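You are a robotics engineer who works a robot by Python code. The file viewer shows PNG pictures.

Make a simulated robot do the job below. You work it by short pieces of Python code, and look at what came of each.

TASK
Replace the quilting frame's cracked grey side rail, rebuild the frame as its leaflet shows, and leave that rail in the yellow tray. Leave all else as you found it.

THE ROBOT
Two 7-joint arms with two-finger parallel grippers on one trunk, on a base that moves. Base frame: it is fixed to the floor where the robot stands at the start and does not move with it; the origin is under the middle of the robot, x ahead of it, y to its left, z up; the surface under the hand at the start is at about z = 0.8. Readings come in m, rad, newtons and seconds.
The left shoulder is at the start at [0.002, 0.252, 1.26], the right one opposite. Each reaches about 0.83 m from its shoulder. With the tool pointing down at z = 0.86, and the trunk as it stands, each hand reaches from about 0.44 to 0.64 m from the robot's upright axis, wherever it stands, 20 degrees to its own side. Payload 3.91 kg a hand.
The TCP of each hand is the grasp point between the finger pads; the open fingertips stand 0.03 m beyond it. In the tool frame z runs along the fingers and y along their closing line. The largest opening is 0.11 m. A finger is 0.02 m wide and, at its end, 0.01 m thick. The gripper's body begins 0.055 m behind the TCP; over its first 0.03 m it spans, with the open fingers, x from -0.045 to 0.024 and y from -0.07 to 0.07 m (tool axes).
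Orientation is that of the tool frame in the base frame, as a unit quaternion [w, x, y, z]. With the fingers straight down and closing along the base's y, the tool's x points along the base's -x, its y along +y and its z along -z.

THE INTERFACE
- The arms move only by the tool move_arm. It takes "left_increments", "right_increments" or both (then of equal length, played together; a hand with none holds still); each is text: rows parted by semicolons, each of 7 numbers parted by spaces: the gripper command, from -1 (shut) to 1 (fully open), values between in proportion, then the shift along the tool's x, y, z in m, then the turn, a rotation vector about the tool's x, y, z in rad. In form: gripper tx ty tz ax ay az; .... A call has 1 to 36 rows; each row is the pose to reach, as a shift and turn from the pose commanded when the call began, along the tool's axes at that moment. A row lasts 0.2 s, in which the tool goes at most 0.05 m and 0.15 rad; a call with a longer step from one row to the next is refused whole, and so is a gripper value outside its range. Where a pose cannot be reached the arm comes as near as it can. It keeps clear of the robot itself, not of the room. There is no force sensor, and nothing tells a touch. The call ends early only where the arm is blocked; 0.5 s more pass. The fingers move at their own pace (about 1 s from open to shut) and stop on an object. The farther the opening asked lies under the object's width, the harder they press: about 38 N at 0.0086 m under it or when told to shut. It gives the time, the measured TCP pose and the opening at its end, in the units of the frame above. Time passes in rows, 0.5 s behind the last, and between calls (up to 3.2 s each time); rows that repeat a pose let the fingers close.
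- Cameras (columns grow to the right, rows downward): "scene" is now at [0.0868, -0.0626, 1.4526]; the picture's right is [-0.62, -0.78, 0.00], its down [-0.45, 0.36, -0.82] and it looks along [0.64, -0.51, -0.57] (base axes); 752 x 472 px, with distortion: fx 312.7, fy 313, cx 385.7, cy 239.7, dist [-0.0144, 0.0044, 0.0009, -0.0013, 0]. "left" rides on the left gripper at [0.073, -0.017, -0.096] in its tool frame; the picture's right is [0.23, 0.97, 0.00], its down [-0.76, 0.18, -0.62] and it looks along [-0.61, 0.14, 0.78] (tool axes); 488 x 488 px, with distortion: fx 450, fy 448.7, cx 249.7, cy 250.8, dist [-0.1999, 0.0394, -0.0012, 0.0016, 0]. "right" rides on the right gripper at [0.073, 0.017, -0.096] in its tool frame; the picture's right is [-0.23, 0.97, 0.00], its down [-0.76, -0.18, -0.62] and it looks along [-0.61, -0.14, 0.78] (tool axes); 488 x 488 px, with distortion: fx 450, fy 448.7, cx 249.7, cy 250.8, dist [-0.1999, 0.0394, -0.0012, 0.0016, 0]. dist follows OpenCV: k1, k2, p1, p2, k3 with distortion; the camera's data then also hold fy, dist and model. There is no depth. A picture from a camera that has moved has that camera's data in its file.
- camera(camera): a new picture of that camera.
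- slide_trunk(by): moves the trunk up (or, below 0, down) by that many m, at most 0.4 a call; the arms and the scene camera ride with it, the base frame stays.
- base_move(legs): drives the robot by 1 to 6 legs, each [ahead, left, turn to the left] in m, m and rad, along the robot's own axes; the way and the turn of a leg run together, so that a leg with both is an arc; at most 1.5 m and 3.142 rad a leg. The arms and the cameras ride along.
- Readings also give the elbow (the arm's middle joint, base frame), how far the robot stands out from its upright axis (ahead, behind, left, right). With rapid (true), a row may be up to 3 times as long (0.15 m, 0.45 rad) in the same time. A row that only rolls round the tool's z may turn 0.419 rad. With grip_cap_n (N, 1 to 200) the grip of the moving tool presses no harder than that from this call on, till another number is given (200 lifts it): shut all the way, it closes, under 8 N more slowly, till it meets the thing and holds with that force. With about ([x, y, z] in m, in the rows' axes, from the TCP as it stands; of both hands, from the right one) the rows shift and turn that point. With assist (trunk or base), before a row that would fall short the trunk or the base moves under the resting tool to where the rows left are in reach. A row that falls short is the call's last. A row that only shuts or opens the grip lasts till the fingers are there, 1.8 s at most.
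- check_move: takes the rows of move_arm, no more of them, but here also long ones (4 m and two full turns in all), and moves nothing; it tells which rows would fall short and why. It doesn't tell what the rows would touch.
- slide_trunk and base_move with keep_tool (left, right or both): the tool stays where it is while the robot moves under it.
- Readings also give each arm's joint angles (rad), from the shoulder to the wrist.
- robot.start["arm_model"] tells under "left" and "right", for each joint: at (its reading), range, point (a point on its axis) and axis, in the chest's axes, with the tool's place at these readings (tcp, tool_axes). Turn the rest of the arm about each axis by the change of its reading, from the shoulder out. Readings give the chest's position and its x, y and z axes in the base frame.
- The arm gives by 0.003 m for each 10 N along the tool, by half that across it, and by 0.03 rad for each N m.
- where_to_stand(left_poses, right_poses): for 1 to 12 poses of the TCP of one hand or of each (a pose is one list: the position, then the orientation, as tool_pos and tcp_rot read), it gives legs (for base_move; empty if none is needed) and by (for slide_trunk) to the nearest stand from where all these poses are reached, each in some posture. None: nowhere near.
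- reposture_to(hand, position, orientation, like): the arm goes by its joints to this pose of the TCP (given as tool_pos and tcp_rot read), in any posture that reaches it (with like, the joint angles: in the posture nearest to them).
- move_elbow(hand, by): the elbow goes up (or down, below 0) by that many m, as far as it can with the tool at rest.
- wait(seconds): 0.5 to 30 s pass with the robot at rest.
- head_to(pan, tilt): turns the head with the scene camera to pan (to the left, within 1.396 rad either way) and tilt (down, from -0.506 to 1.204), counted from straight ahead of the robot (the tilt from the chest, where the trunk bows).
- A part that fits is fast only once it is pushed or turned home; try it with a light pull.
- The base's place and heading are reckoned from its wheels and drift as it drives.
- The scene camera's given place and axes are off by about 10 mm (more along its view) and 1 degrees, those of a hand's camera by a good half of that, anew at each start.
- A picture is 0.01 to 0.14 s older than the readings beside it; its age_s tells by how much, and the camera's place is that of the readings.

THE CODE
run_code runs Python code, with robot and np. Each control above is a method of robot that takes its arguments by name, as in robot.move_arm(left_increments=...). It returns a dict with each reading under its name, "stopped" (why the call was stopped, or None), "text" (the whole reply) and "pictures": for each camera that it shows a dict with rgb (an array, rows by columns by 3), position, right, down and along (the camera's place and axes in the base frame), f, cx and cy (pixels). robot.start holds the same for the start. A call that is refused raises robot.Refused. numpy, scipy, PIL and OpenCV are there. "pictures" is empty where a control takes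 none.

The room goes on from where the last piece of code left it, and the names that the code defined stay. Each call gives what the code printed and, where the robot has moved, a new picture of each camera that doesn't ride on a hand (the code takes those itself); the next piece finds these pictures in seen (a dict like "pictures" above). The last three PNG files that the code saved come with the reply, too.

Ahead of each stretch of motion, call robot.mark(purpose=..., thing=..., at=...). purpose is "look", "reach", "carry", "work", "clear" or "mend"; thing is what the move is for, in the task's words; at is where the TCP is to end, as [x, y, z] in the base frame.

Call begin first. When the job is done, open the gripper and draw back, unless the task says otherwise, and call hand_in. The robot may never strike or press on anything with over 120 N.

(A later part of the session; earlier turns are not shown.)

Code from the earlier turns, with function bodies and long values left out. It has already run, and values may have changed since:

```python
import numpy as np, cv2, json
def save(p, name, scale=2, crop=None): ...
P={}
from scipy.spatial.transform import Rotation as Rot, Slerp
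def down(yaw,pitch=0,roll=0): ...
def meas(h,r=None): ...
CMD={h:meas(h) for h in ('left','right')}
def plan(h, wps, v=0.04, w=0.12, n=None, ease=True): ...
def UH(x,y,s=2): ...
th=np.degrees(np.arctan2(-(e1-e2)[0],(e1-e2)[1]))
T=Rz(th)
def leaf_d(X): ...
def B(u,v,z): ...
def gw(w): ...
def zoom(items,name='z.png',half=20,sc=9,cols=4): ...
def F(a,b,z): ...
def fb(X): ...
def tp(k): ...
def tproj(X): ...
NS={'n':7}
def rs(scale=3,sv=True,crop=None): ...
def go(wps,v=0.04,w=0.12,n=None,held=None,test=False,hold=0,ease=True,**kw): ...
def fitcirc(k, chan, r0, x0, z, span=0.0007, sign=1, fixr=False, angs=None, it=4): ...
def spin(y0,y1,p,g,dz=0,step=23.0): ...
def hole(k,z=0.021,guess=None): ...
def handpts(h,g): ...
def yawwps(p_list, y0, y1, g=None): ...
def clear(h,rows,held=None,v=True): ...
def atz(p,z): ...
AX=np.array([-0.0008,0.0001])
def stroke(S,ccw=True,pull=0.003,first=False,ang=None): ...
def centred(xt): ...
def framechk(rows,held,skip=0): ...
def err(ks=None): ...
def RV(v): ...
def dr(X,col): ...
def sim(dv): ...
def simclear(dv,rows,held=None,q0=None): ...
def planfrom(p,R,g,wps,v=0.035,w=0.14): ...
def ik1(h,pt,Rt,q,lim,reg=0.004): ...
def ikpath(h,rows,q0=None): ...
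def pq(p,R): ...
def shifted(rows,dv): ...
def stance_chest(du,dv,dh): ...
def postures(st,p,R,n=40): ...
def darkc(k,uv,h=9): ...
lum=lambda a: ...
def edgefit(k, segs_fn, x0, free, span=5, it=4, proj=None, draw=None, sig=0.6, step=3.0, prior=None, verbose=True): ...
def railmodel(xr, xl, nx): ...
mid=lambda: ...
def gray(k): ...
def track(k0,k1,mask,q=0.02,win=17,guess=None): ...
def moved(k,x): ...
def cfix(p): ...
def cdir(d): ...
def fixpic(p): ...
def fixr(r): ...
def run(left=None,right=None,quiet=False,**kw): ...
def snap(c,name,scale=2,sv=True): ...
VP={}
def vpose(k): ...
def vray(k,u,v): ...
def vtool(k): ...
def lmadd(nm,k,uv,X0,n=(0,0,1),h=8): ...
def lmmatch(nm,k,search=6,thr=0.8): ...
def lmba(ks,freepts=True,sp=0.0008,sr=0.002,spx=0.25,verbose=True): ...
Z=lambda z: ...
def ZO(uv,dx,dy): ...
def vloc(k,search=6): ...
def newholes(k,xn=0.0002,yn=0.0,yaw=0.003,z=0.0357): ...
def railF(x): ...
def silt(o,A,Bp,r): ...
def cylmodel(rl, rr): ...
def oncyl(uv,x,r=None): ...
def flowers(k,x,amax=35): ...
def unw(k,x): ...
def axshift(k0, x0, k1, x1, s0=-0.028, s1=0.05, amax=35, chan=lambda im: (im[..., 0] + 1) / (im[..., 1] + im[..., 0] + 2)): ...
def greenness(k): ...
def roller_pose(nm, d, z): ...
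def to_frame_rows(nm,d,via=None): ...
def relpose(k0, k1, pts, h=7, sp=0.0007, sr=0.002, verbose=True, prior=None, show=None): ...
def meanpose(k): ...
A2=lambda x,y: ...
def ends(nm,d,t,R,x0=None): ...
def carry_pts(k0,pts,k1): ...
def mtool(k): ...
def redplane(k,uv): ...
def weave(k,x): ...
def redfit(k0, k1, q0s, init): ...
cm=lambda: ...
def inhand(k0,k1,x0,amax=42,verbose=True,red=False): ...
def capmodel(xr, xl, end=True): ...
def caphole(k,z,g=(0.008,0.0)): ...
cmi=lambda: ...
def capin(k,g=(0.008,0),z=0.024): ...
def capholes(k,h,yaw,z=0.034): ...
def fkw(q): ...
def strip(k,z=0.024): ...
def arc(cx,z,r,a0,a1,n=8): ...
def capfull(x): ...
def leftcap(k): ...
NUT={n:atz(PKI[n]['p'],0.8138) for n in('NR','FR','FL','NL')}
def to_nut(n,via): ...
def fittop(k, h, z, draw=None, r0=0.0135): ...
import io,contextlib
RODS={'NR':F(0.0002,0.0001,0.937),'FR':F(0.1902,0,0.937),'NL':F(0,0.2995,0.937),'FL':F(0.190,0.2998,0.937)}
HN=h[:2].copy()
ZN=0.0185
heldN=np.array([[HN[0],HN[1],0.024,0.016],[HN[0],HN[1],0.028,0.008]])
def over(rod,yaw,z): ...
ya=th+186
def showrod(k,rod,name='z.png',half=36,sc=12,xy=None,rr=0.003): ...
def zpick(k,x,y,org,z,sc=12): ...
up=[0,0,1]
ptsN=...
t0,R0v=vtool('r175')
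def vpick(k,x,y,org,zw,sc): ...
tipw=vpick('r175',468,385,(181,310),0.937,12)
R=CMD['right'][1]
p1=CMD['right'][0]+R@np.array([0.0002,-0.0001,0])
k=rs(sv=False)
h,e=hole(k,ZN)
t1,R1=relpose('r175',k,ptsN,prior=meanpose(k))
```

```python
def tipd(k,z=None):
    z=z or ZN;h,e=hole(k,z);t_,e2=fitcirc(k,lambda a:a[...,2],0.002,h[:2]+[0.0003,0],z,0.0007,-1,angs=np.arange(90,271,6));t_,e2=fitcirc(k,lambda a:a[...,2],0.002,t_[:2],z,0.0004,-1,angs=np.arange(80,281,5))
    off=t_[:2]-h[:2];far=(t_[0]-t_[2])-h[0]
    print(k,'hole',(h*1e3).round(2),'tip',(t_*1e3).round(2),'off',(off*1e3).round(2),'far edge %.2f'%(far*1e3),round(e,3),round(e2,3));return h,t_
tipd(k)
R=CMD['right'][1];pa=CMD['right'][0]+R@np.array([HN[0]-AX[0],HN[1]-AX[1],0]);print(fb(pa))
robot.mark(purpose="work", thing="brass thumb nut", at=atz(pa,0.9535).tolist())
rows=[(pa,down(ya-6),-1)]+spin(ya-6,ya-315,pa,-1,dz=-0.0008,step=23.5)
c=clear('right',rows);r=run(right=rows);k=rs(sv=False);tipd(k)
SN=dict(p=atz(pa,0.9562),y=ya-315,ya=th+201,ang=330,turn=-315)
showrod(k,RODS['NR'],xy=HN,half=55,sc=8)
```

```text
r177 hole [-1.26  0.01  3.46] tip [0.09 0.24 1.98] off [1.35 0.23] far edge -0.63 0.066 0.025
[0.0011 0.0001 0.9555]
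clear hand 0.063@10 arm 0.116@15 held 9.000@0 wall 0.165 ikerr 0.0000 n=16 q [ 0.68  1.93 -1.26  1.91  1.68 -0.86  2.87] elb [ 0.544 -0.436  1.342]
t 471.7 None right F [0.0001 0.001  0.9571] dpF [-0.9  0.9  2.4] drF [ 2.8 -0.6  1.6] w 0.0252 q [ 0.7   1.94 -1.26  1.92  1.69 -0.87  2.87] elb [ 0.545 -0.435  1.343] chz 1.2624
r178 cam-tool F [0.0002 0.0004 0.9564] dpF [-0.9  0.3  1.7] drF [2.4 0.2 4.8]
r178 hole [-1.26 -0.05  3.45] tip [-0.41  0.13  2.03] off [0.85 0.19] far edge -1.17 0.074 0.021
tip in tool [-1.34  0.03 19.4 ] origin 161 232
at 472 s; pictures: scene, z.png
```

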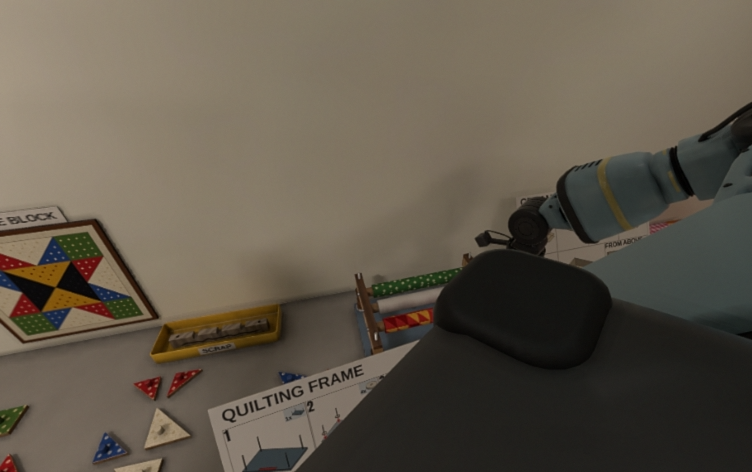

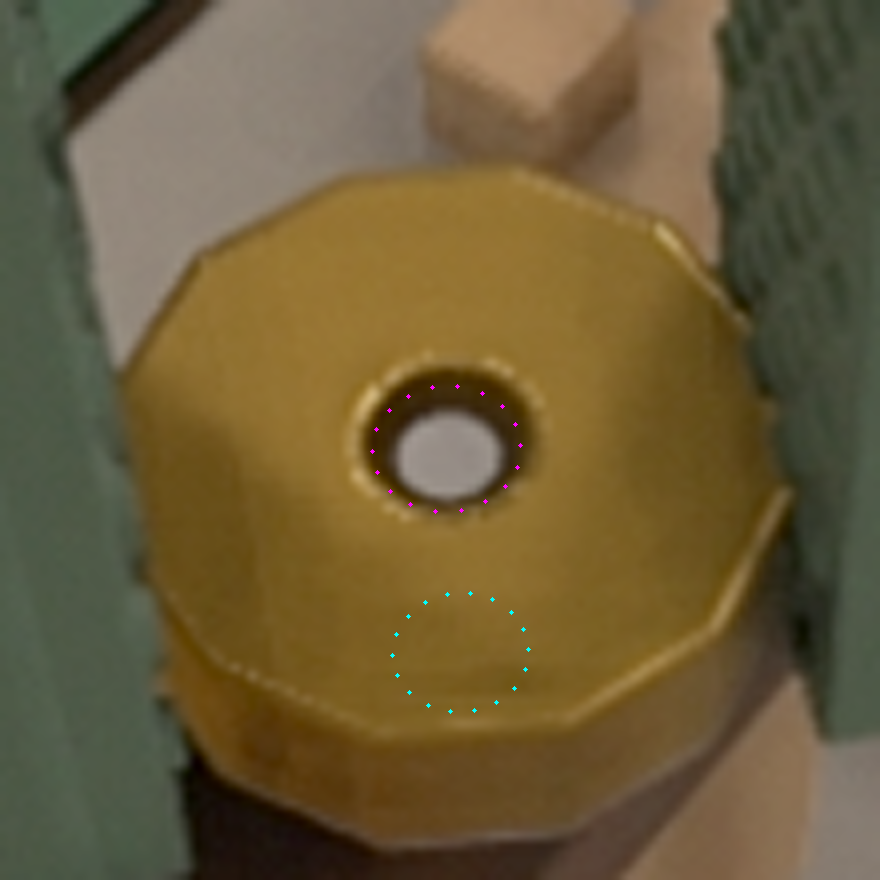

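```python
SN['p']=atz(pa,0.9562)
k,d,dr,r=stroke(SN,ccw=False,pull=-0.0008);h,t_=tipd(k)
if not r['stopped'] and abs(dr)<0.02 and 0.0001<t_[0]-h[0]<0.0006:
    k,d,dr,r=stroke(SN,ccw=False,pull=-0.0005);h,t_=tipd(k)
x=fittop(k,h,ZN);showrod(k,RODS['NR'],xy=HN,half=55,sc=8)
```

```text
r179 t 479.6 turns -1.79 off from no-load [-2.   0.8  0.6] dyaw -1.6 w 0.0266 j7 2.871 elb [ 0.544 -0.436  1.341] None
r179 hole [-1.07 -0.11  3.47] tip [-0.75  0.01  2.06] off [0.33 0.12] far edge -1.73 0.095 0.027
r180 t 487.5 turns -2.71 off from no-load [-1.4  0.9 -0.2] dyaw 0.0 w 0.0266 j7 2.882 elb [ 0.546 -0.436  1.342] None
r180 hole [-1.36 -0.12  3.55] tip [-1.78 -0.05  2.05] off [-0.42  0.07] far edge -2.47 0.1 0.026
top fit [-1.28 -0.24 13.39] vertex phase 22.8 dphi 7.8 med 0.053 [np.float64(0.65), np.float64(0.65), np.float64(0.65), np.float64(0.65), np.float64(0.65), np.float64(0.65)]
tip in tool [-1.34  0.03 17.08] origin 161 228
at 487 s; pictures: scene, z.png
```

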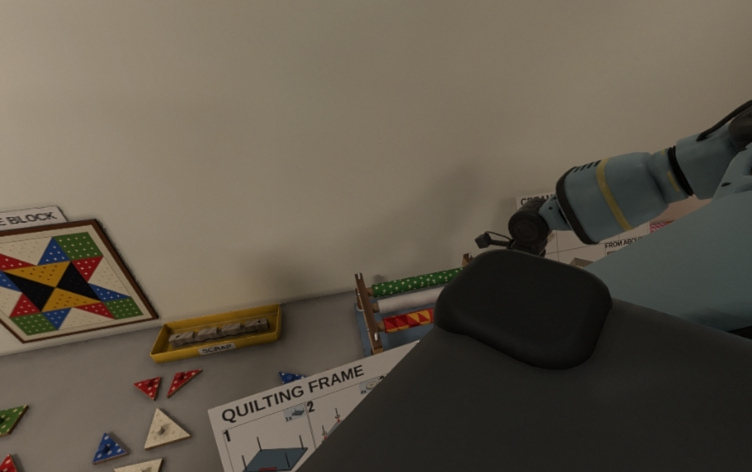

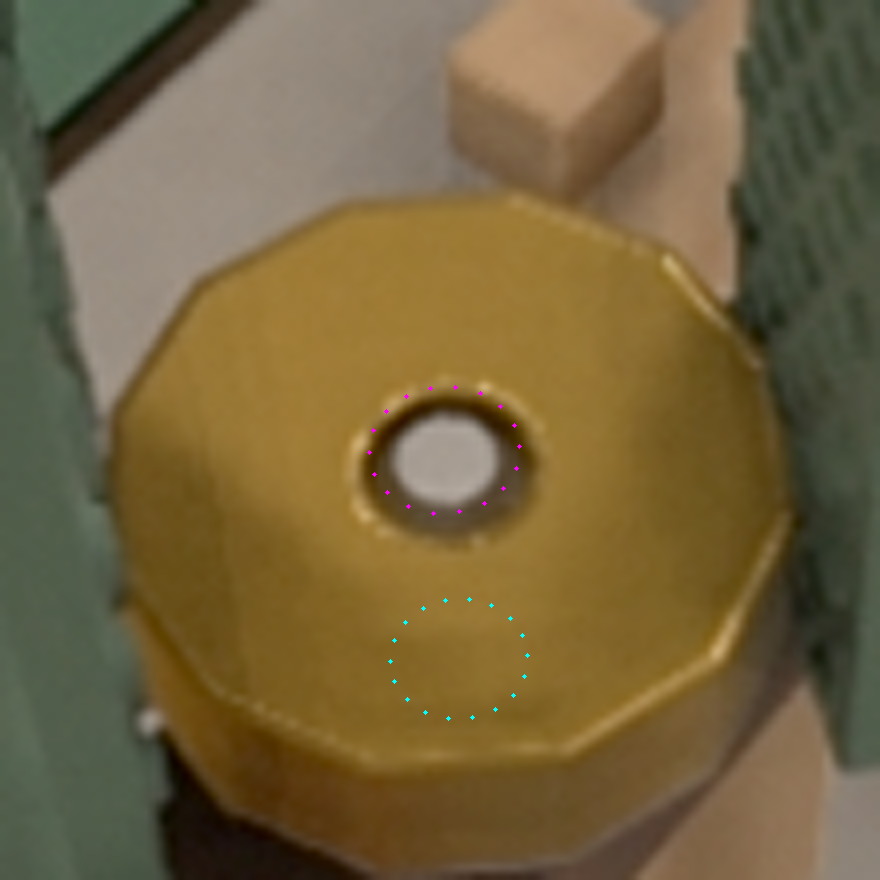

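```python
def prot(k,z=None,v=True):
    z=z or ZN;h,e=hole(k,z)
    for _ in range(2):
        with contextlib.redirect_stdout(io.StringIO()): x=fittop(k,h,z)
    t_,e2=fitcirc(k,lambda a:a[...,2],0.002,x[:2]+[0.0,0],z,0.0009,-1,angs=np.arange(90,271,6));t_,e2=fitcirc(k,lambda a:a[...,2],0.00204,t_[:2],z,0.0004,-1,fixr=True,angs=np.arange(60,301,5))
    hf,e3=fitcirc(k,lambda a:a[...,0],0.00335,x[:2],z,0.0005,1,fixr=True,angs=np.arange(70,291,5))
    if v: print(k,'poly',(x[:3]*1e3).round(2),'ph %.1f'%x[3],'holefar',(hf[:2]*1e3).round(2),'tip',(t_[:2]*1e3).round(2),'off poly %.2f hole %.2f'%((t_[0]-x[0])*1e3,(t_[0]-hf[0])*1e3),round(e2,3))
    return x,t_,hf
for k_ in ['r177','r178','r179','r180']: prot(k_)
for k_,z in [('r7',0.024),('r8',0.024),('r9',0.025),('r11',0.024),('r12',0.024),('r17',0.024),('r29',0.022),('r30',0.022),('r39',0.023),('r47',0.021),('r48',0.02),('r49',0.02),('r50',0.02)]:
    try: prot(k_,z)
    except Exception as ex: print(k_,ex)
zoom([(k_,tproj([0,0,0.021])[0]) for k_ in ['r8','r29','r39','r47','r177','r178','r179','r180']],'z.png',20,7,4)
```

```text
r177 poly [-1.21 -0.02 13.32] ph 23.6 holefar [-1.39  0.05] tip [0.15 0.24] off poly 1.36 hole 1.54 0.051
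r178 poly [-1.14 -0.26 13.32] ph 22.9 holefar [-1.36 -0.09] tip [-0.39  0.14] off poly 0.75 hole 0.97 0.024
r179 poly [-0.86 -0.23 13.38] ph 21.9 holefar [-1.19 -0.17] tip [-0.76  0.01] off poly 0.10 hole 0.43 0.029
r180 poly [-1.28 -0.24 13.39] ph 22.8 holefar [-1.59 -0.15] tip [-1.79 -0.05] off poly -0.51 hole -0.21 0.026
r7 poly [-1.97 -0.13 13.77] ph 19.4 holefar [-2.06 -0.12] tip [-2.73 -0.25] off poly -0.77 hole -0.67 0.064
r8 poly [-1.2   0.02 13.67] ph 15.7 holefar [-1.32  0.04] tip [-1.99 -0.08] off poly -0.78 hole -0.67 0.064
r9 poly [-1.8  -0.07 13.79] ph 15.7 holefar [-1.92 -0.04] tip [-2.59 -0.15] off poly -0.79 hole -0.67 0.061
r11 poly [-0.73 -0.06 13.63] ph 13.4 holefar [-0.78 -0.03] tip [-1.41 -0.17] off poly -0.68 hole -0.63 0.025
r12 poly [-0.01  0.   13.52] ph 8.8 holefar [-0.17  0.09] tip [-0.55  0.  ] off poly -0.54 hole -0.38 0.033
r17 poly [-0.44 -0.04 13.48] ph 9.5 holefar [-0.63  0.06] tip [-0.46  0.03] off poly -0.02 hole 0.17 0.031
r29 poly [-0.05 -0.79 13.3 ] ph 20.8 holefar [-0.6  -0.85] tip [-1.18 -0.71] off poly -1.13 hole -0.58 0.036
r30 poly [-0.14  0.28 13.19] ph 9.4 holefar [-0.35  0.24] tip [-0.49  0.01] off poly -0.34 hole -0.14 0.031
r39 poly [-0.56  0.37 13.44] ph 13.6 holefar [-1.05  0.08] tip [-1.71  0.09] off poly -1.15 hole -0.66 0.042
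r47 poly [-0.81 -0.59 13.43] ph 15.5 holefar [-1.28 -0.56] tip [-1.84 -0.44] off poly -1.03 hole -0.56 0.042
r48 poly [-1.01  0.03 13.12] ph 15.7 holefar [-1.44  0.3 ] tip [-1.31 -0.07] off poly -0.30 hole 0.13 0.042
r49 poly [-0.57 -0.01 13.16] ph 21.5 holefar [-1.09  0.01] tip [-0.5  -0.07] off poly 0.06 hole 0.59 0.035
r50 poly [-0.77  0.03 13.16] ph 21.3 holefar [-1.26  0.21] tip [-0.28  0.04] off poly 0.50 hole 0.98 0.038
at 487 s; pictures: z.png
```

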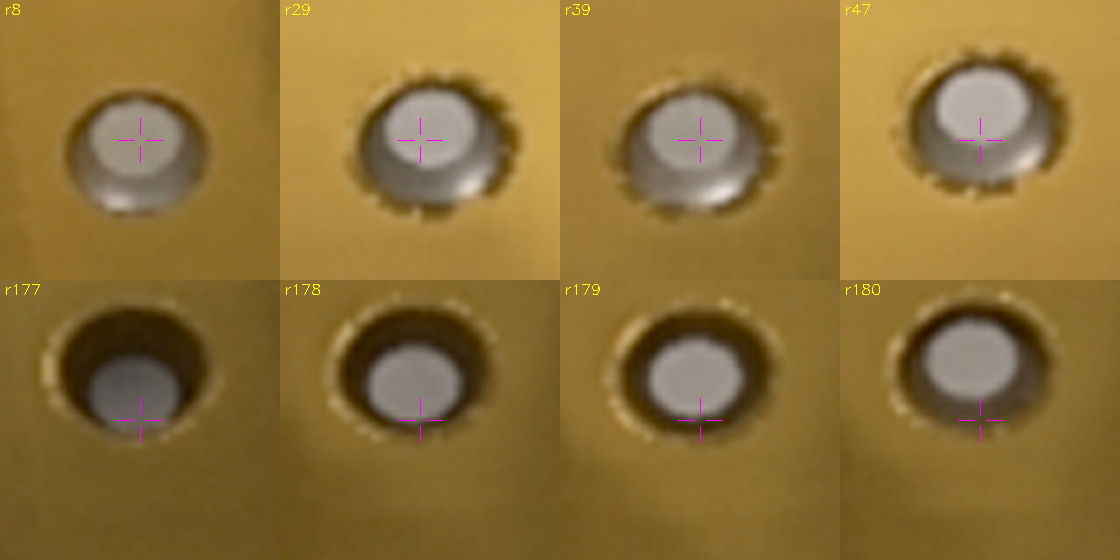

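```python
def more(S,ang,pull=-0.0005,step=20):
    p=S['p']+[0,0,pull];dz=-ang/360*0.001
    rows=spin(S['y'],S['y']-ang,p,-1,dz=dz,step=step);r=run(right=rows,quiet=True);S['p']=S['p']+[0,0,dz];S['y']-=ang;S['turn']-=ang
    k='r%d'%NS['n'];NS['n']+=1;snap('right',k,sv=False);P[k]['cmd']=(CMD['right'][0].copy(),CMD['right'][1].copy());t,R=tp(k);pm,Rm=meas('right')
    d=T.T@((t+pm)/2-S['p'])*1e3;dr=(Rot.from_matrix(R@CMD['right'][1].T).as_rotvec()[2]+Rot.from_matrix(Rm@CMD['right'][1].T).as_rotvec()[2])/2
    print(k,'t',r['t'],'turns %.2f'%(S['turn']/360),'off',d.round(1),'dyaw %.1f'%(dr*1e3),'w',r['right_width'],'j7',r['right_joint angles'][6],r['stopped']);return k,d,dr,r
SN['ya']=th+156
k,d,dr,r=stroke(SN,ccw=False,pull=-0.0005,ang=120);prot(k);showrod(k,RODS['NR'],xy=HN,half=55,sc=8)
```

```text
r181 t 493.5 turns -3.04 off from no-load [-2.4 -0.3 -0.3] dyaw -5.9 w 0.0249 j7 -0.002 elb [ 0.539 -0.442  1.337] None
r181 poly [-1.    0.06 13.68] ph 7.6 holefar [-0.98  0.04] tip [-1.51 -0.06] off poly -0.52 hole -0.53 0.031
tip in tool [-1.34  0.03 16.82] origin 161 228
at 493 s; pictures: scene, z.png
```

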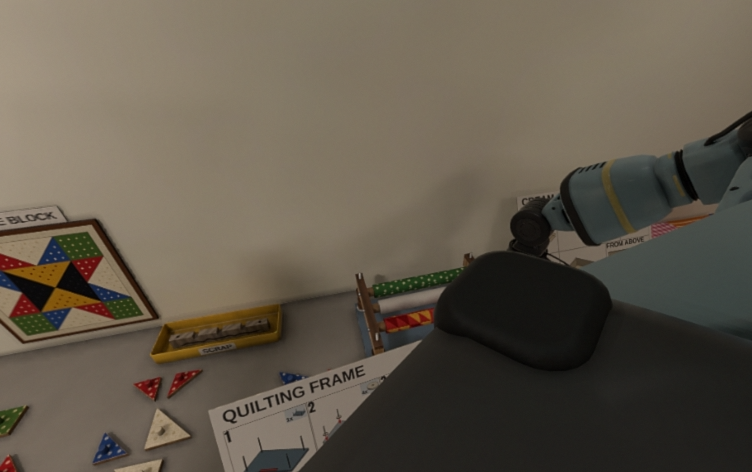

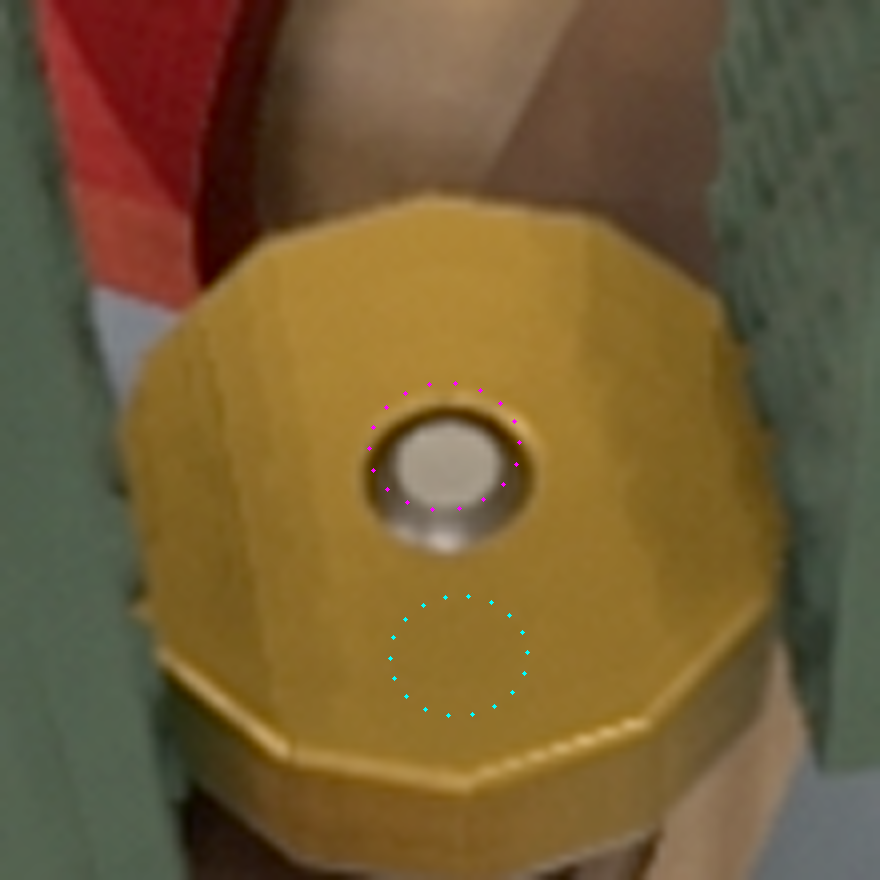

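```python
k,d,dr,r=more(SN,90);prot(k);showrod(k,RODS['NR'],xy=HN,half=55,sc=8)
```

```text
r182 t 495.0 turns -3.29 off [-2.1 -0.3  0.1] dyaw -3.5 w 0.0249 j7 1.567 None
r182 poly [-0.79  0.04 13.56] ph 6.9 holefar [-0.99  0.01] tip [-1.63 -0.09] off poly -0.84 hole -0.64 0.047
tip in tool [-1.34  0.03 16.8 ] origin 161 228
at 495 s; pictures: scene, z.png
```

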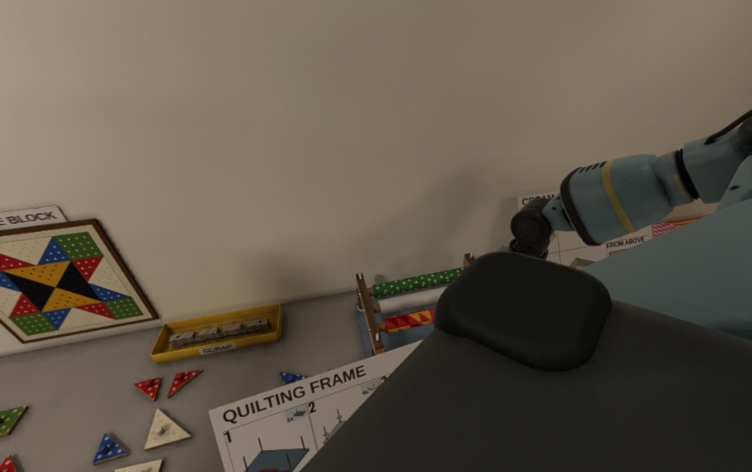

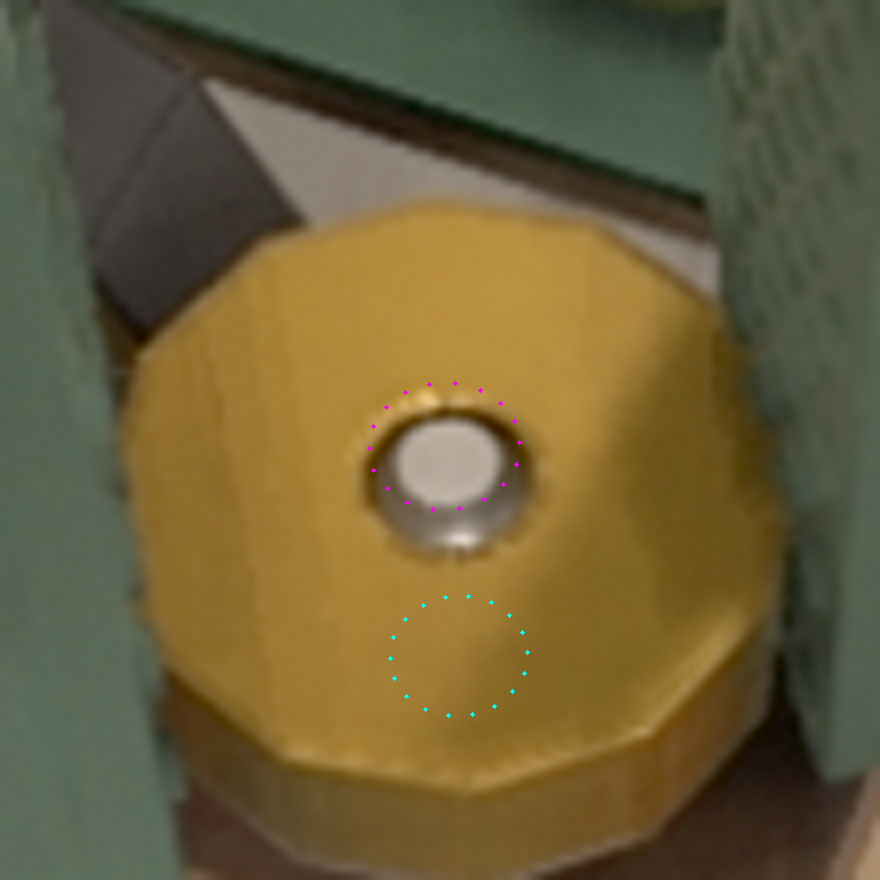

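```python
k,d,dr,r=more(SN,37,step=14);prot(k);showrod(k,RODS['NR'],xy=HN,half=55,sc=8)
```

```text
r183 t 496.2 turns -3.39 off [-1.5 -0.6 -0.3] dyaw -1.5 w 0.0249 j7 2.213 None
r183 poly [-0.85 -0.29 13.26] ph 7.9 holefar [-1.14 -0.28] tip [-1.71 -0.11] off poly -0.85 hole -0.57 0.038
tip in tool [-1.34  0.03 15.96] origin 161 226
at 496 s; pictures: scene, z.png
```

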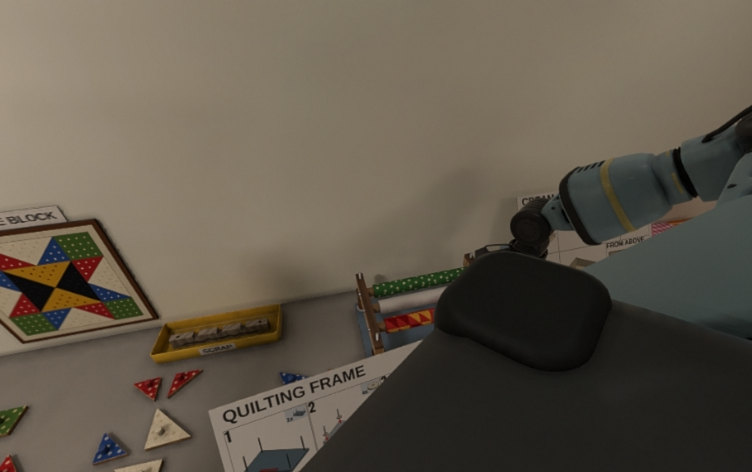

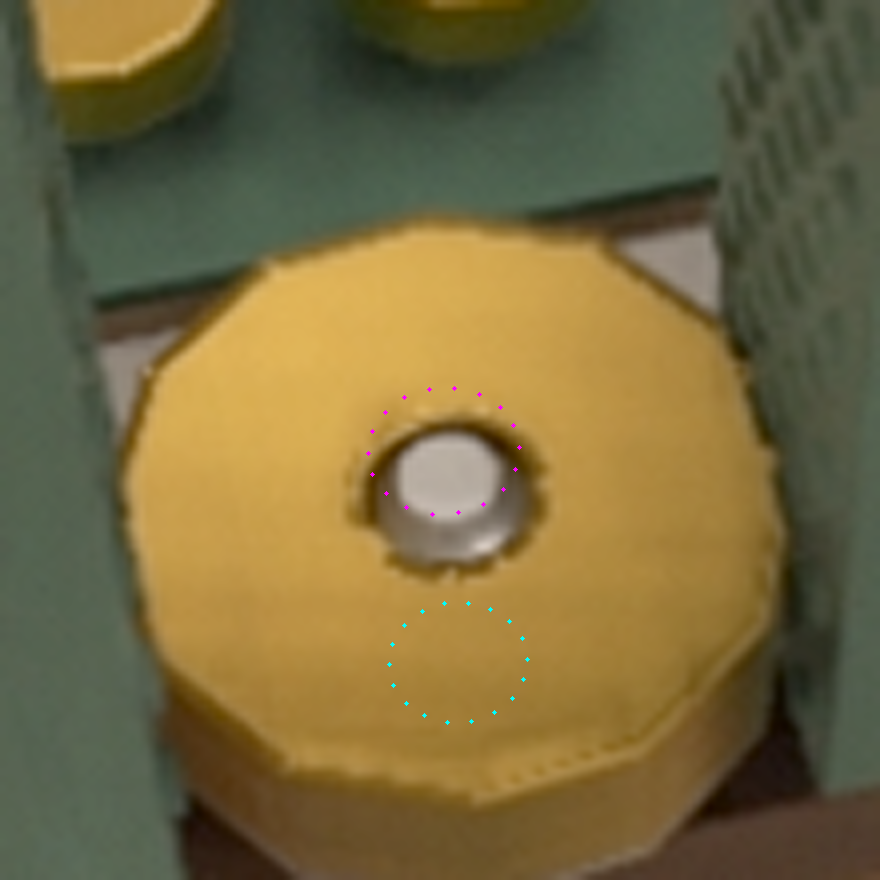

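```python
k,d,dr,r=more(SN,38,step=14);prot(k);showrod(k,RODS['NR'],xy=HN,half=55,sc=8)
```

```text
r184 t 497.3 turns -3.50 off [-1.1 -0.8 -0.1] dyaw 0.6 w 0.0249 j7 2.876 None
r184 poly [-0.79 -0.25 13.37] ph 7.5 holefar [-1.18 -0.16] tip [-1.77 -0.1 ] off poly -0.99 hole -0.60 0.039
tip in tool [-1.34  0.03 16.28] origin 161 227
at 497 s; pictures: scene, z.png
```

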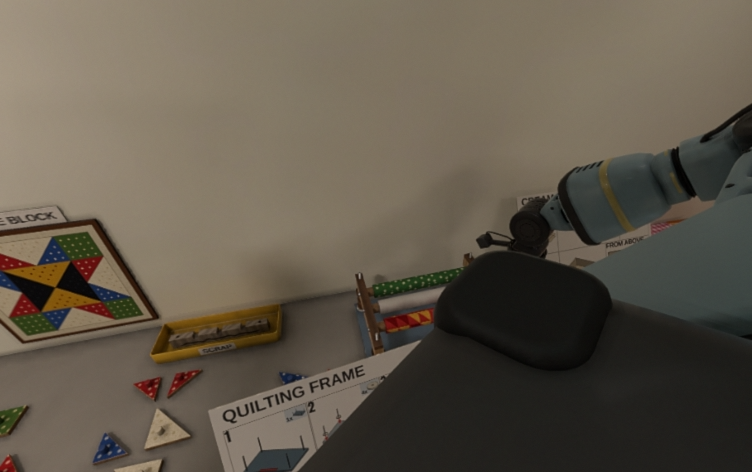

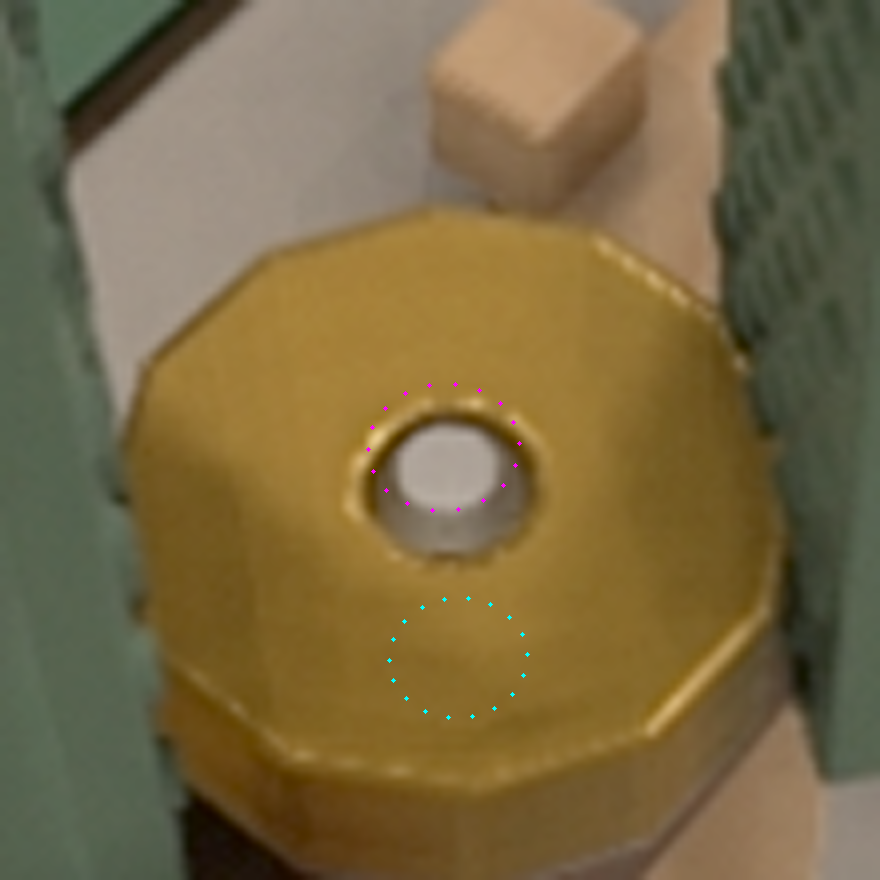

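```python
SN['ya']=SN['y']+180
k,d,dr,r=stroke(SN,ccw=False,pull=-0.0005,ang=52);prot(k);showrod(k,RODS['NR'],xy=HN,half=55,sc=8)
```

```text
r185 t 501.7 turns -3.64 off from no-load [-0.6 -0.4 -0.3] dyaw 24.3 w 0.0252 j7 0.625 elb [ 0.542 -0.441  1.338] None
r185 poly [ 0.49  0.01 13.67] ph 4.9 holefar [0.36 0.01] tip [-0.35 -0.13] off poly -0.84 hole -0.71 0.064
tip in tool [-1.34  0.03 15.53] origin 160 226
at 502 s; pictures: scene, z.png
```

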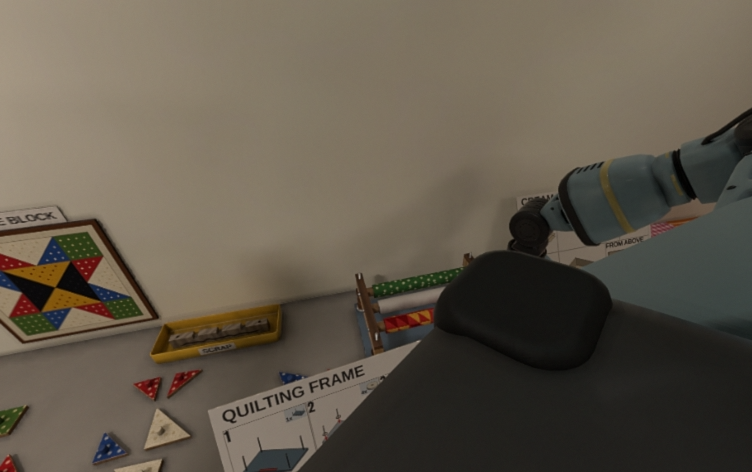

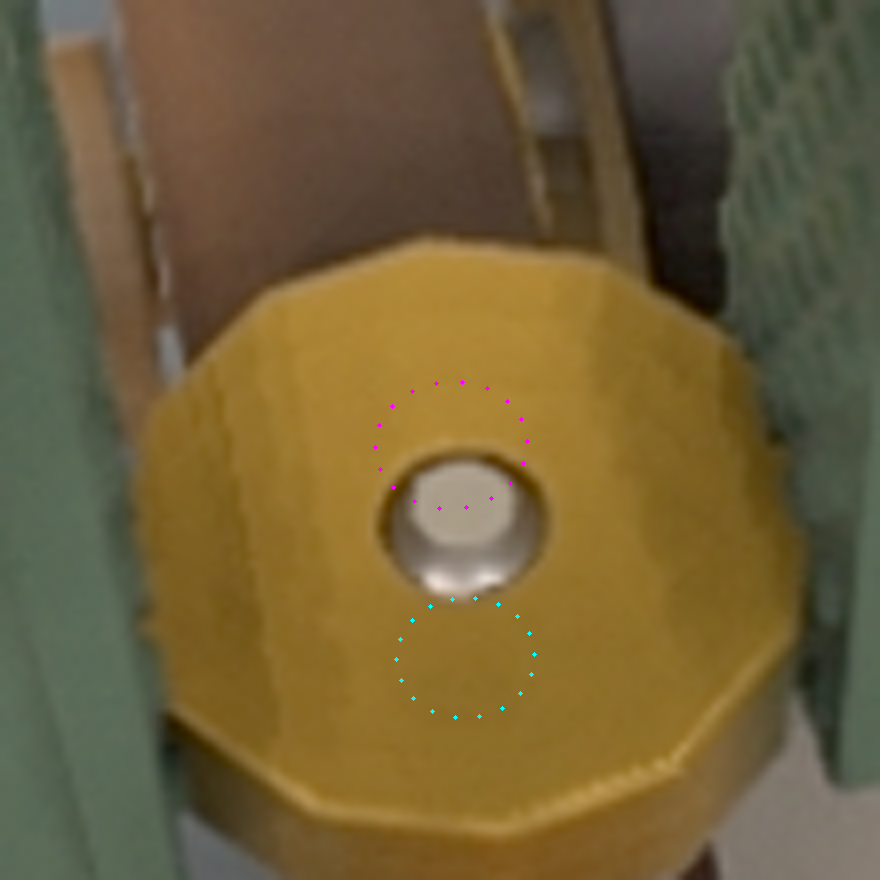

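```python
def pulltest(S,back=1.2,dz=0.0025):
    p=S['p'];r=run(right=[(p+[0,0,dz],down(S['y']+back),-1)],quiet=True);k=rs(sv=False);pm,Rm=meas('right');t,R=tp(k)
    print('commanded +%.1f mm, rose %.1f mm'%(dz*1e3,((pm[2]+t[2])/2-p[2])*1e3),'w',r['right_width']);prot(k);return k
k=pulltest(SN);save(np.rot90(P[k]['rgb'],2),'a.png',2)
```

```text
r186 cam-tool F [0.0008 0.0009 0.9523] dpF [-0.3  0.8 -3.6] drF [3.3 4.8 5.8]
commanded +2.5 mm, rose -0.7 mm w 0.0252
r186 poly [ 0.56  0.05 13.72] ph 4.7 holefar [0.44 0.03] tip [-0.26 -0.1 ] off poly -0.82 hole -0.70 0.058
at 502 s; pictures: scene, a.png
```

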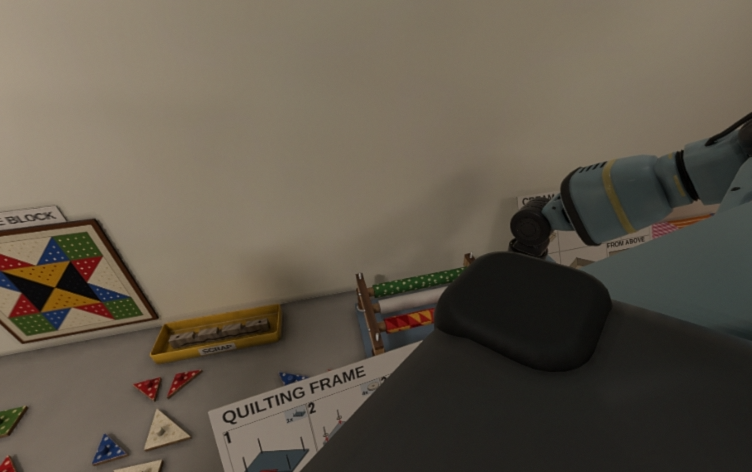

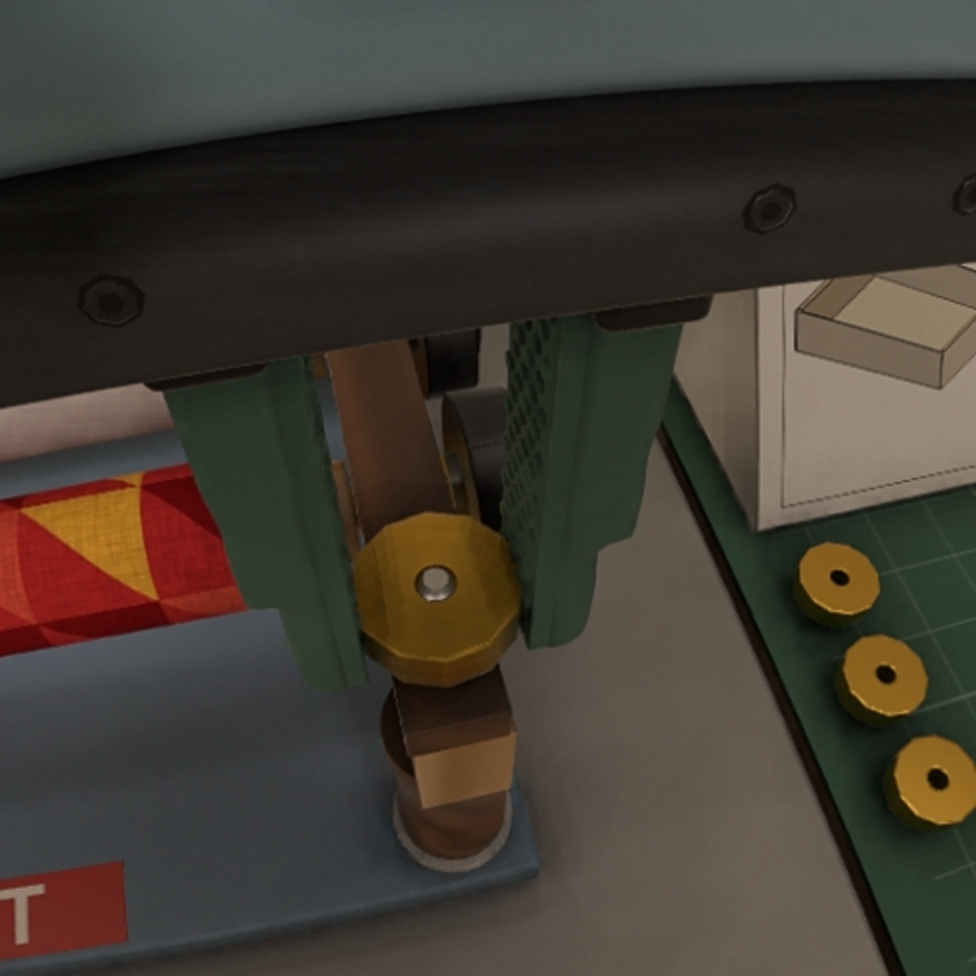

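```python
def letgo(S,z=0.985):
    p=S['p'];R=CMD['right'][1];robot.mark(purpose="clear", thing="brass thumb nut", at=atz(p,z).tolist())
    return [(p+[0,0,0.0003],R,gw(0.038))]
p=SN['p'];R=CMD['right'][1]
rows=letgo(SN);r=run(right=rows,quiet=True)
NUT['FR']=B(0.7255,-0.4622,0.8138);NUT['FL']=B(0.7613,-0.4616,0.8138)
X=NUT['FR']
via=[(atz(p,0.978),None,gw(0.038)),(atz(p+0.3*(X-p),0.985),None,None),(atz(p+0.8*(X-p),0.955),None,None)]
rows=plan('right',via+[(atz(X,0.91),down(th),gw(0.038)),(atz(X,0.868),None,None)],0.035,0.14);d=framechk(rows,np.array([[0,0,0,0.001]]))
X2,yf,xt=to_nut('FR',via);k='r%d'%(NS['n']-1);x=fittop(k,xt,xt[2]);save(np.rot90(P[k]['rgb'],2),'a.png',2)
```

```text
frame [0.003 0.013 0.008 0.02  0.046 0.06  0.048 0.046]
clear hand 0.084@0 arm 0.124@0 held 9.000@0 wall 0.215 ikerr 0.0000 n=8 q [ 0.91  1.87 -1.8   1.56  1.97 -0.61  0.07] elb [ 0.539 -0.447  1.303]
t 505.0 None right F [-0.0314 -0.1385  0.8674] dpF [-1.4 -0.4 -0.6] drF [ 2.2 -1.8  1.3] w 0.038 q [ 0.89  1.87 -1.79  1.56  1.99 -0.6   0.05] elb [ 0.54  -0.447  1.304] chz 1.2605
r187 cam-tool F [-0.0308 -0.1379  0.8677] dpF [-0.8  0.2 -0.3] drF [ 1.9 -2.3  2.2]
r187 sil [-1.5 -0.5] hole [-0.9 -0.2  3.3] z 0.0539 dphi 9.0 e 0.72 0.044 tb [ 0.7257 -0.4621  0.8138]
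top fit [-0.93 -0.23 13.6 ] vertex phase 23.8 dphi 8.8 med 0.025 [np.float64(0.11), np.float64(0.11), np.float64(0.11), np.float64(0.11), np.float64(0.11), np.float64(0.11)]
at 505 s; pictures: scene, a.png
```

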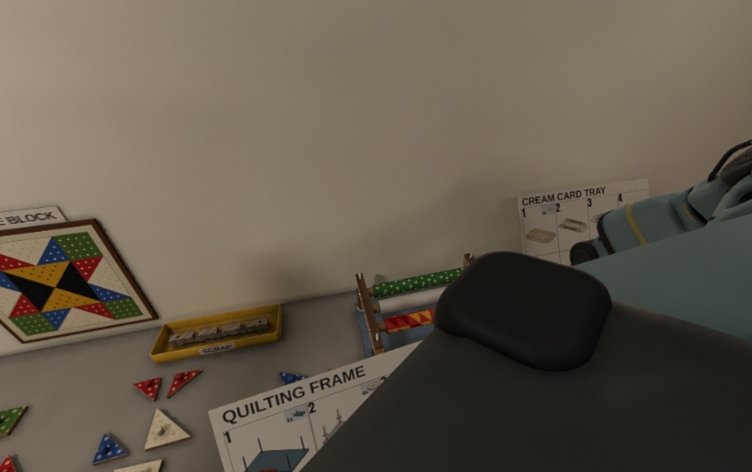

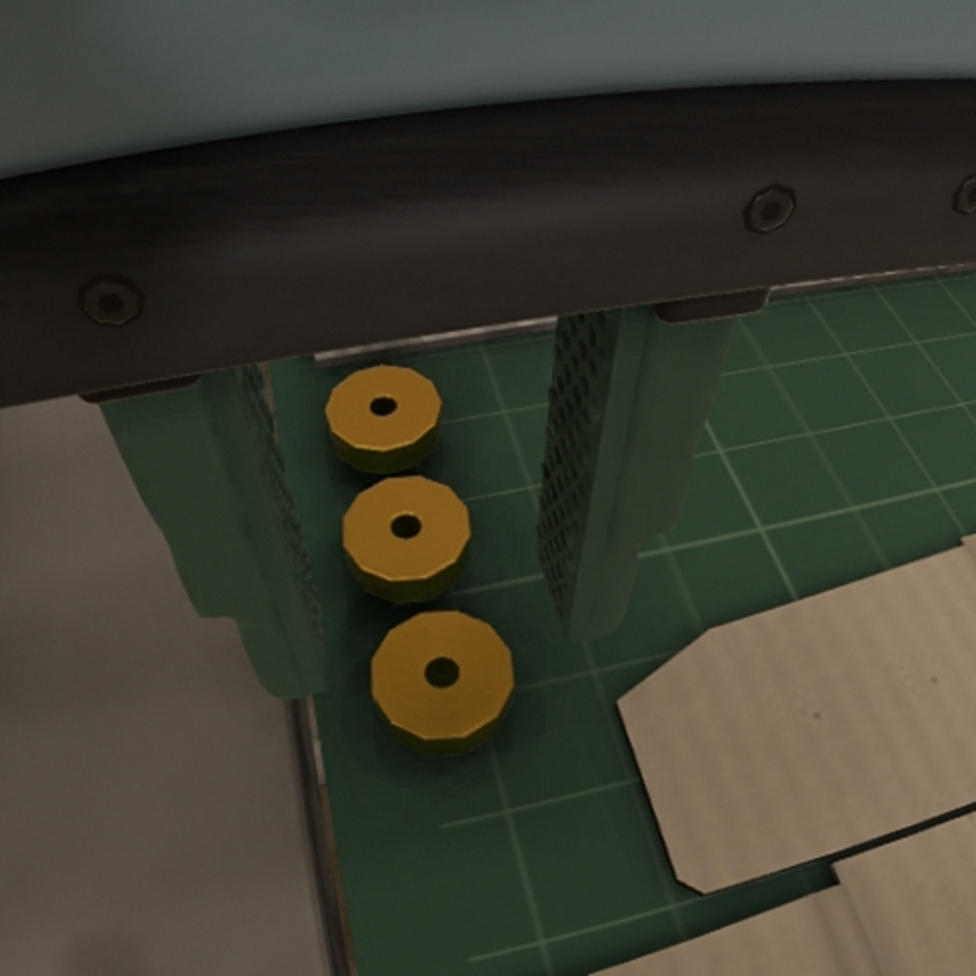

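```python
def picknut(xt,x,rod):
    dphi=(x[3]-7.5+7.5)%15-7.5;y=np.degrees(np.arctan2(-CMD['right'][1][1,0],-CMD['right'][1][0,0]))-dphi;R=down(y)
    pg=atz(centred(xt),0.8328);robot.mark(purpose="reach", thing="brass thumb nut", at=pg.tolist())
    rows=plan('right',[(atz(pg,0.85),R,gw(0.038)),(pg,None,None)],0.016);c=clear('right',rows);assert c[:,:4].min()>0.004
    r=run(right=rows+[(pg,R,gw(0.038)),(pg,R,-1)],quiet=True);assert not r['stopped'] and 0.023<r['right_width']<0.029,r['right_width']
    robot.mark(purpose="carry", thing="brass thumb nut", at=atz(rod,0.957).tolist())
    r=run(right=[(pg+[0,0,0.004],R,-1),(pg+[0,0,0.014],R,-1),(pg+[0,0,0.028],R,-1)])
    k=rs(2);h,e=hole(k,0.0185);print(h*1e3,e);x=fittop(k,h,0.0185);return h,y
h,y0=picknut(xt,x,RODS['FR'])
```

```text
clear hand 0.091@3 arm 0.123@3 held 9.000@0 wall 0.242 ikerr 0.0000 n=4 q [ 0.89  1.78 -1.87  1.48  2.04 -0.53  0.04] elb [ 0.558 -0.439  1.281]
t 507.7 None right F [-0.0313 -0.1391  0.8614] dpF [-1.4 -0.6  0.6] drF [ 0.4 -4.  -3.1] w 0.0267 q [ 0.88  1.86 -1.8   1.55  2.   -0.58  0.07] elb [ 0.542 -0.444  1.299] chz 1.2605
r188 cam-tool F [-0.0318 -0.1389  0.8614] dpF [-1.9 -0.4  0.6] drF [ 3.2 -4.5 -4.5]
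[-1.2621  0.1148  3.2779] 0.06455424550708884
top fit [-1.25  0.12 13.55] vertex phase 22.4 dphi 7.4 med 0.054 [np.float64(0.42), np.float64(0.42), np.float64(0.42), np.float64(0.42), np.float64(0.42), np.float64(0.42)]
at 508 s; pictures: scene, r188.png
```

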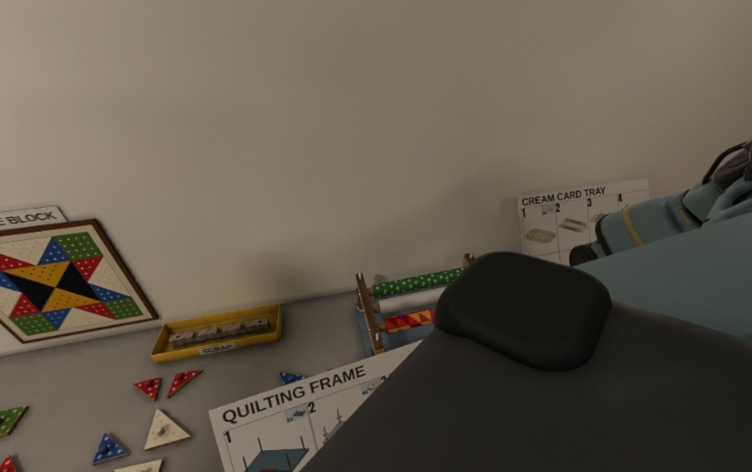

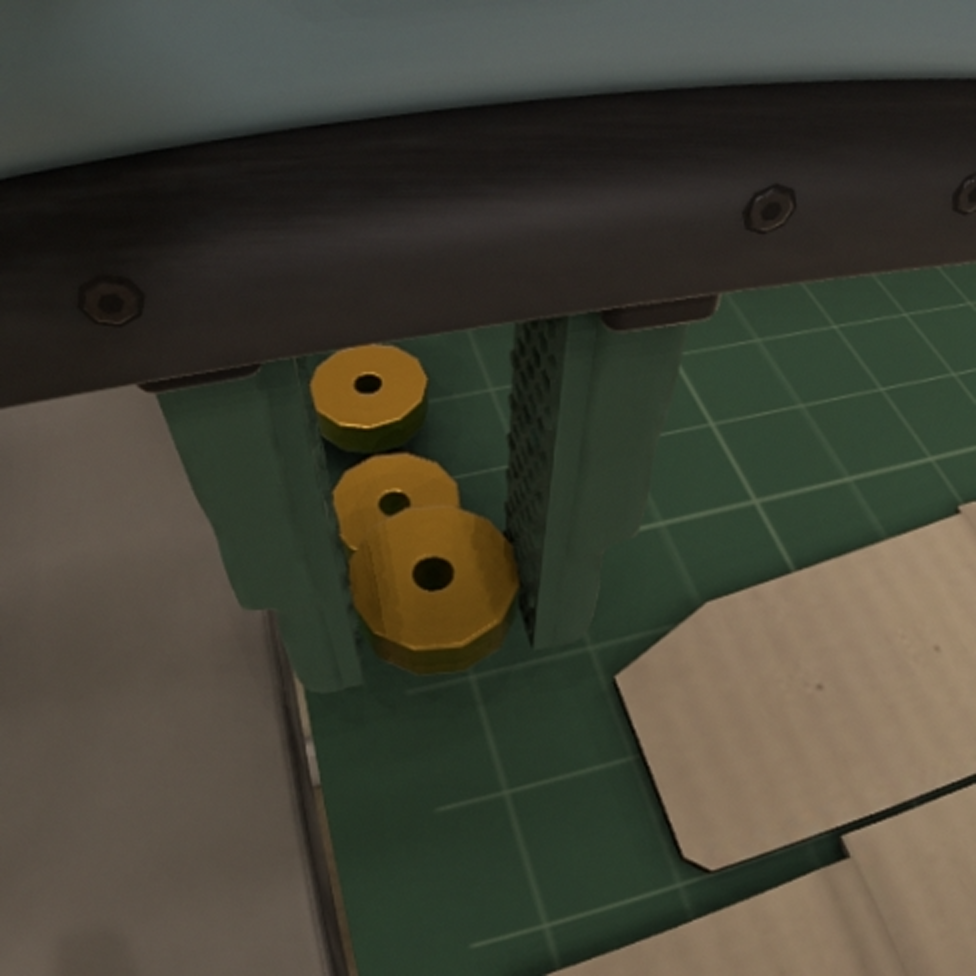

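```python
HN=h[:2].copy()
def yawclear(rod,z=0.955,ys=range(-135,271,15)):
    for y in ys:
        R=down(th+y);S=handpts('right',gw(0.036));X=atz(rod,z)+S[:,:3]@R.T
        print(y,'wall %.3f leaf %.3f'%((1.02-(X@T)[:,0]-S[:,3]).min(),(leaf_d(X)-S[:,3]).min()),end=' | ')
    print()
yawclear(RODS['FR'],ys=[-135,-120,-110,-105,-100,-90,0,90,120,130,135,140,150])
ya=th+134
ph=over(RODS['FR']+F(0.0002,0,0)-F(0,0,0),ya,0.997);p0=CMD['right'][0]
wps=yawwps([atz(p0+[0,0,0],0.93),B(0.755,-0.41,0.995),B(0.83,-0.335,1.012),ph],y0,ya,-1)
rows=go(wps,v=0.035,w=0.145,held=heldN,test=True);framechk(rows,heldN)
```

```text
-135 wall -0.014 leaf 0.074 | -120 wall -0.000 leaf 0.079 | -110 wall 0.011 leaf 0.079 | -105 wall 0.016 leaf 0.080 | -100 wall 0.016 leaf 0.081 | -90 wall 0.018 leaf 0.083 | 0 wall 0.026 leaf 0.069 | 90 wall 0.018 leaf 0.036 | 120 wall 0.017 leaf 0.029 | 130 wall 0.018 leaf 0.038 | 135 wall 0.012 leaf 0.043 | 140 wall 0.006 leaf 0.049 | 150 wall -0.005 leaf 0.063 | 
clear hand 0.049@15 arm 0.116@17 held 0.094@0 wall 0.012 ikerr 0.0000 n=18 q [ 1.11  1.41 -1.07  1.07  1.54 -1.45 -2.07] elb [ 0.642 -0.371  1.225]
every row is in reach
frame [0.046 0.051 0.063 0.074 0.069 0.057 0.05  0.043 0.035 0.031 0.032 0.035 0.034 0.032 0.029 0.026 0.023 0.021]
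at 508 s; pictures: scene
```

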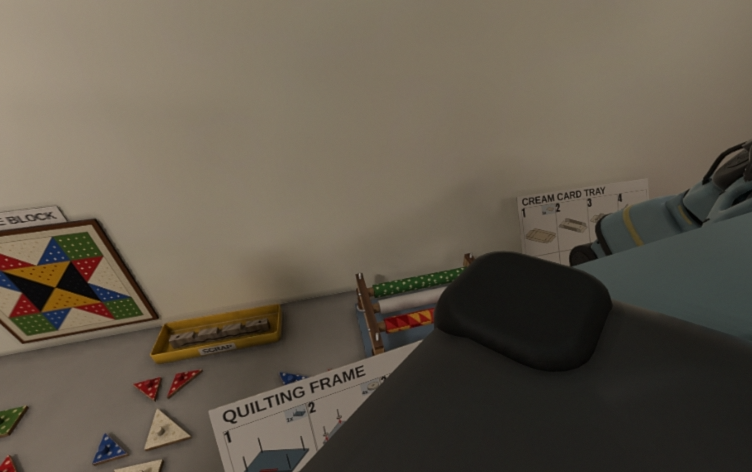

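```python
r=run(right=rows);k=rs(2);h,e=hole(k,ZN);print(h*1e3,e);showrod(k,RODS['FR'])
```

```text
t 511.7 None right F [ 0.1903 -0.0003  0.9981] dpF [-1.1  0.6  1.1] drF [-3.1 -3.3 -3.3] w 0.0257 q [ 1.07  1.41 -1.03  1.08  1.52 -1.45 -2.07] elb [ 0.641 -0.373  1.223] chz 1.262
r189 cam-tool F [ 0.1895 -0.0009  0.9971] dpF [-1.8 -0.   0.1] drF [-2.1 -2.  -2.5]
[-1.197   0.3667  3.6317] 0.142047220534135
tip in tool [-0.39 -1.09 60.09] origin 187 307
at 512 s; pictures: scene, r189.png, z.png
```

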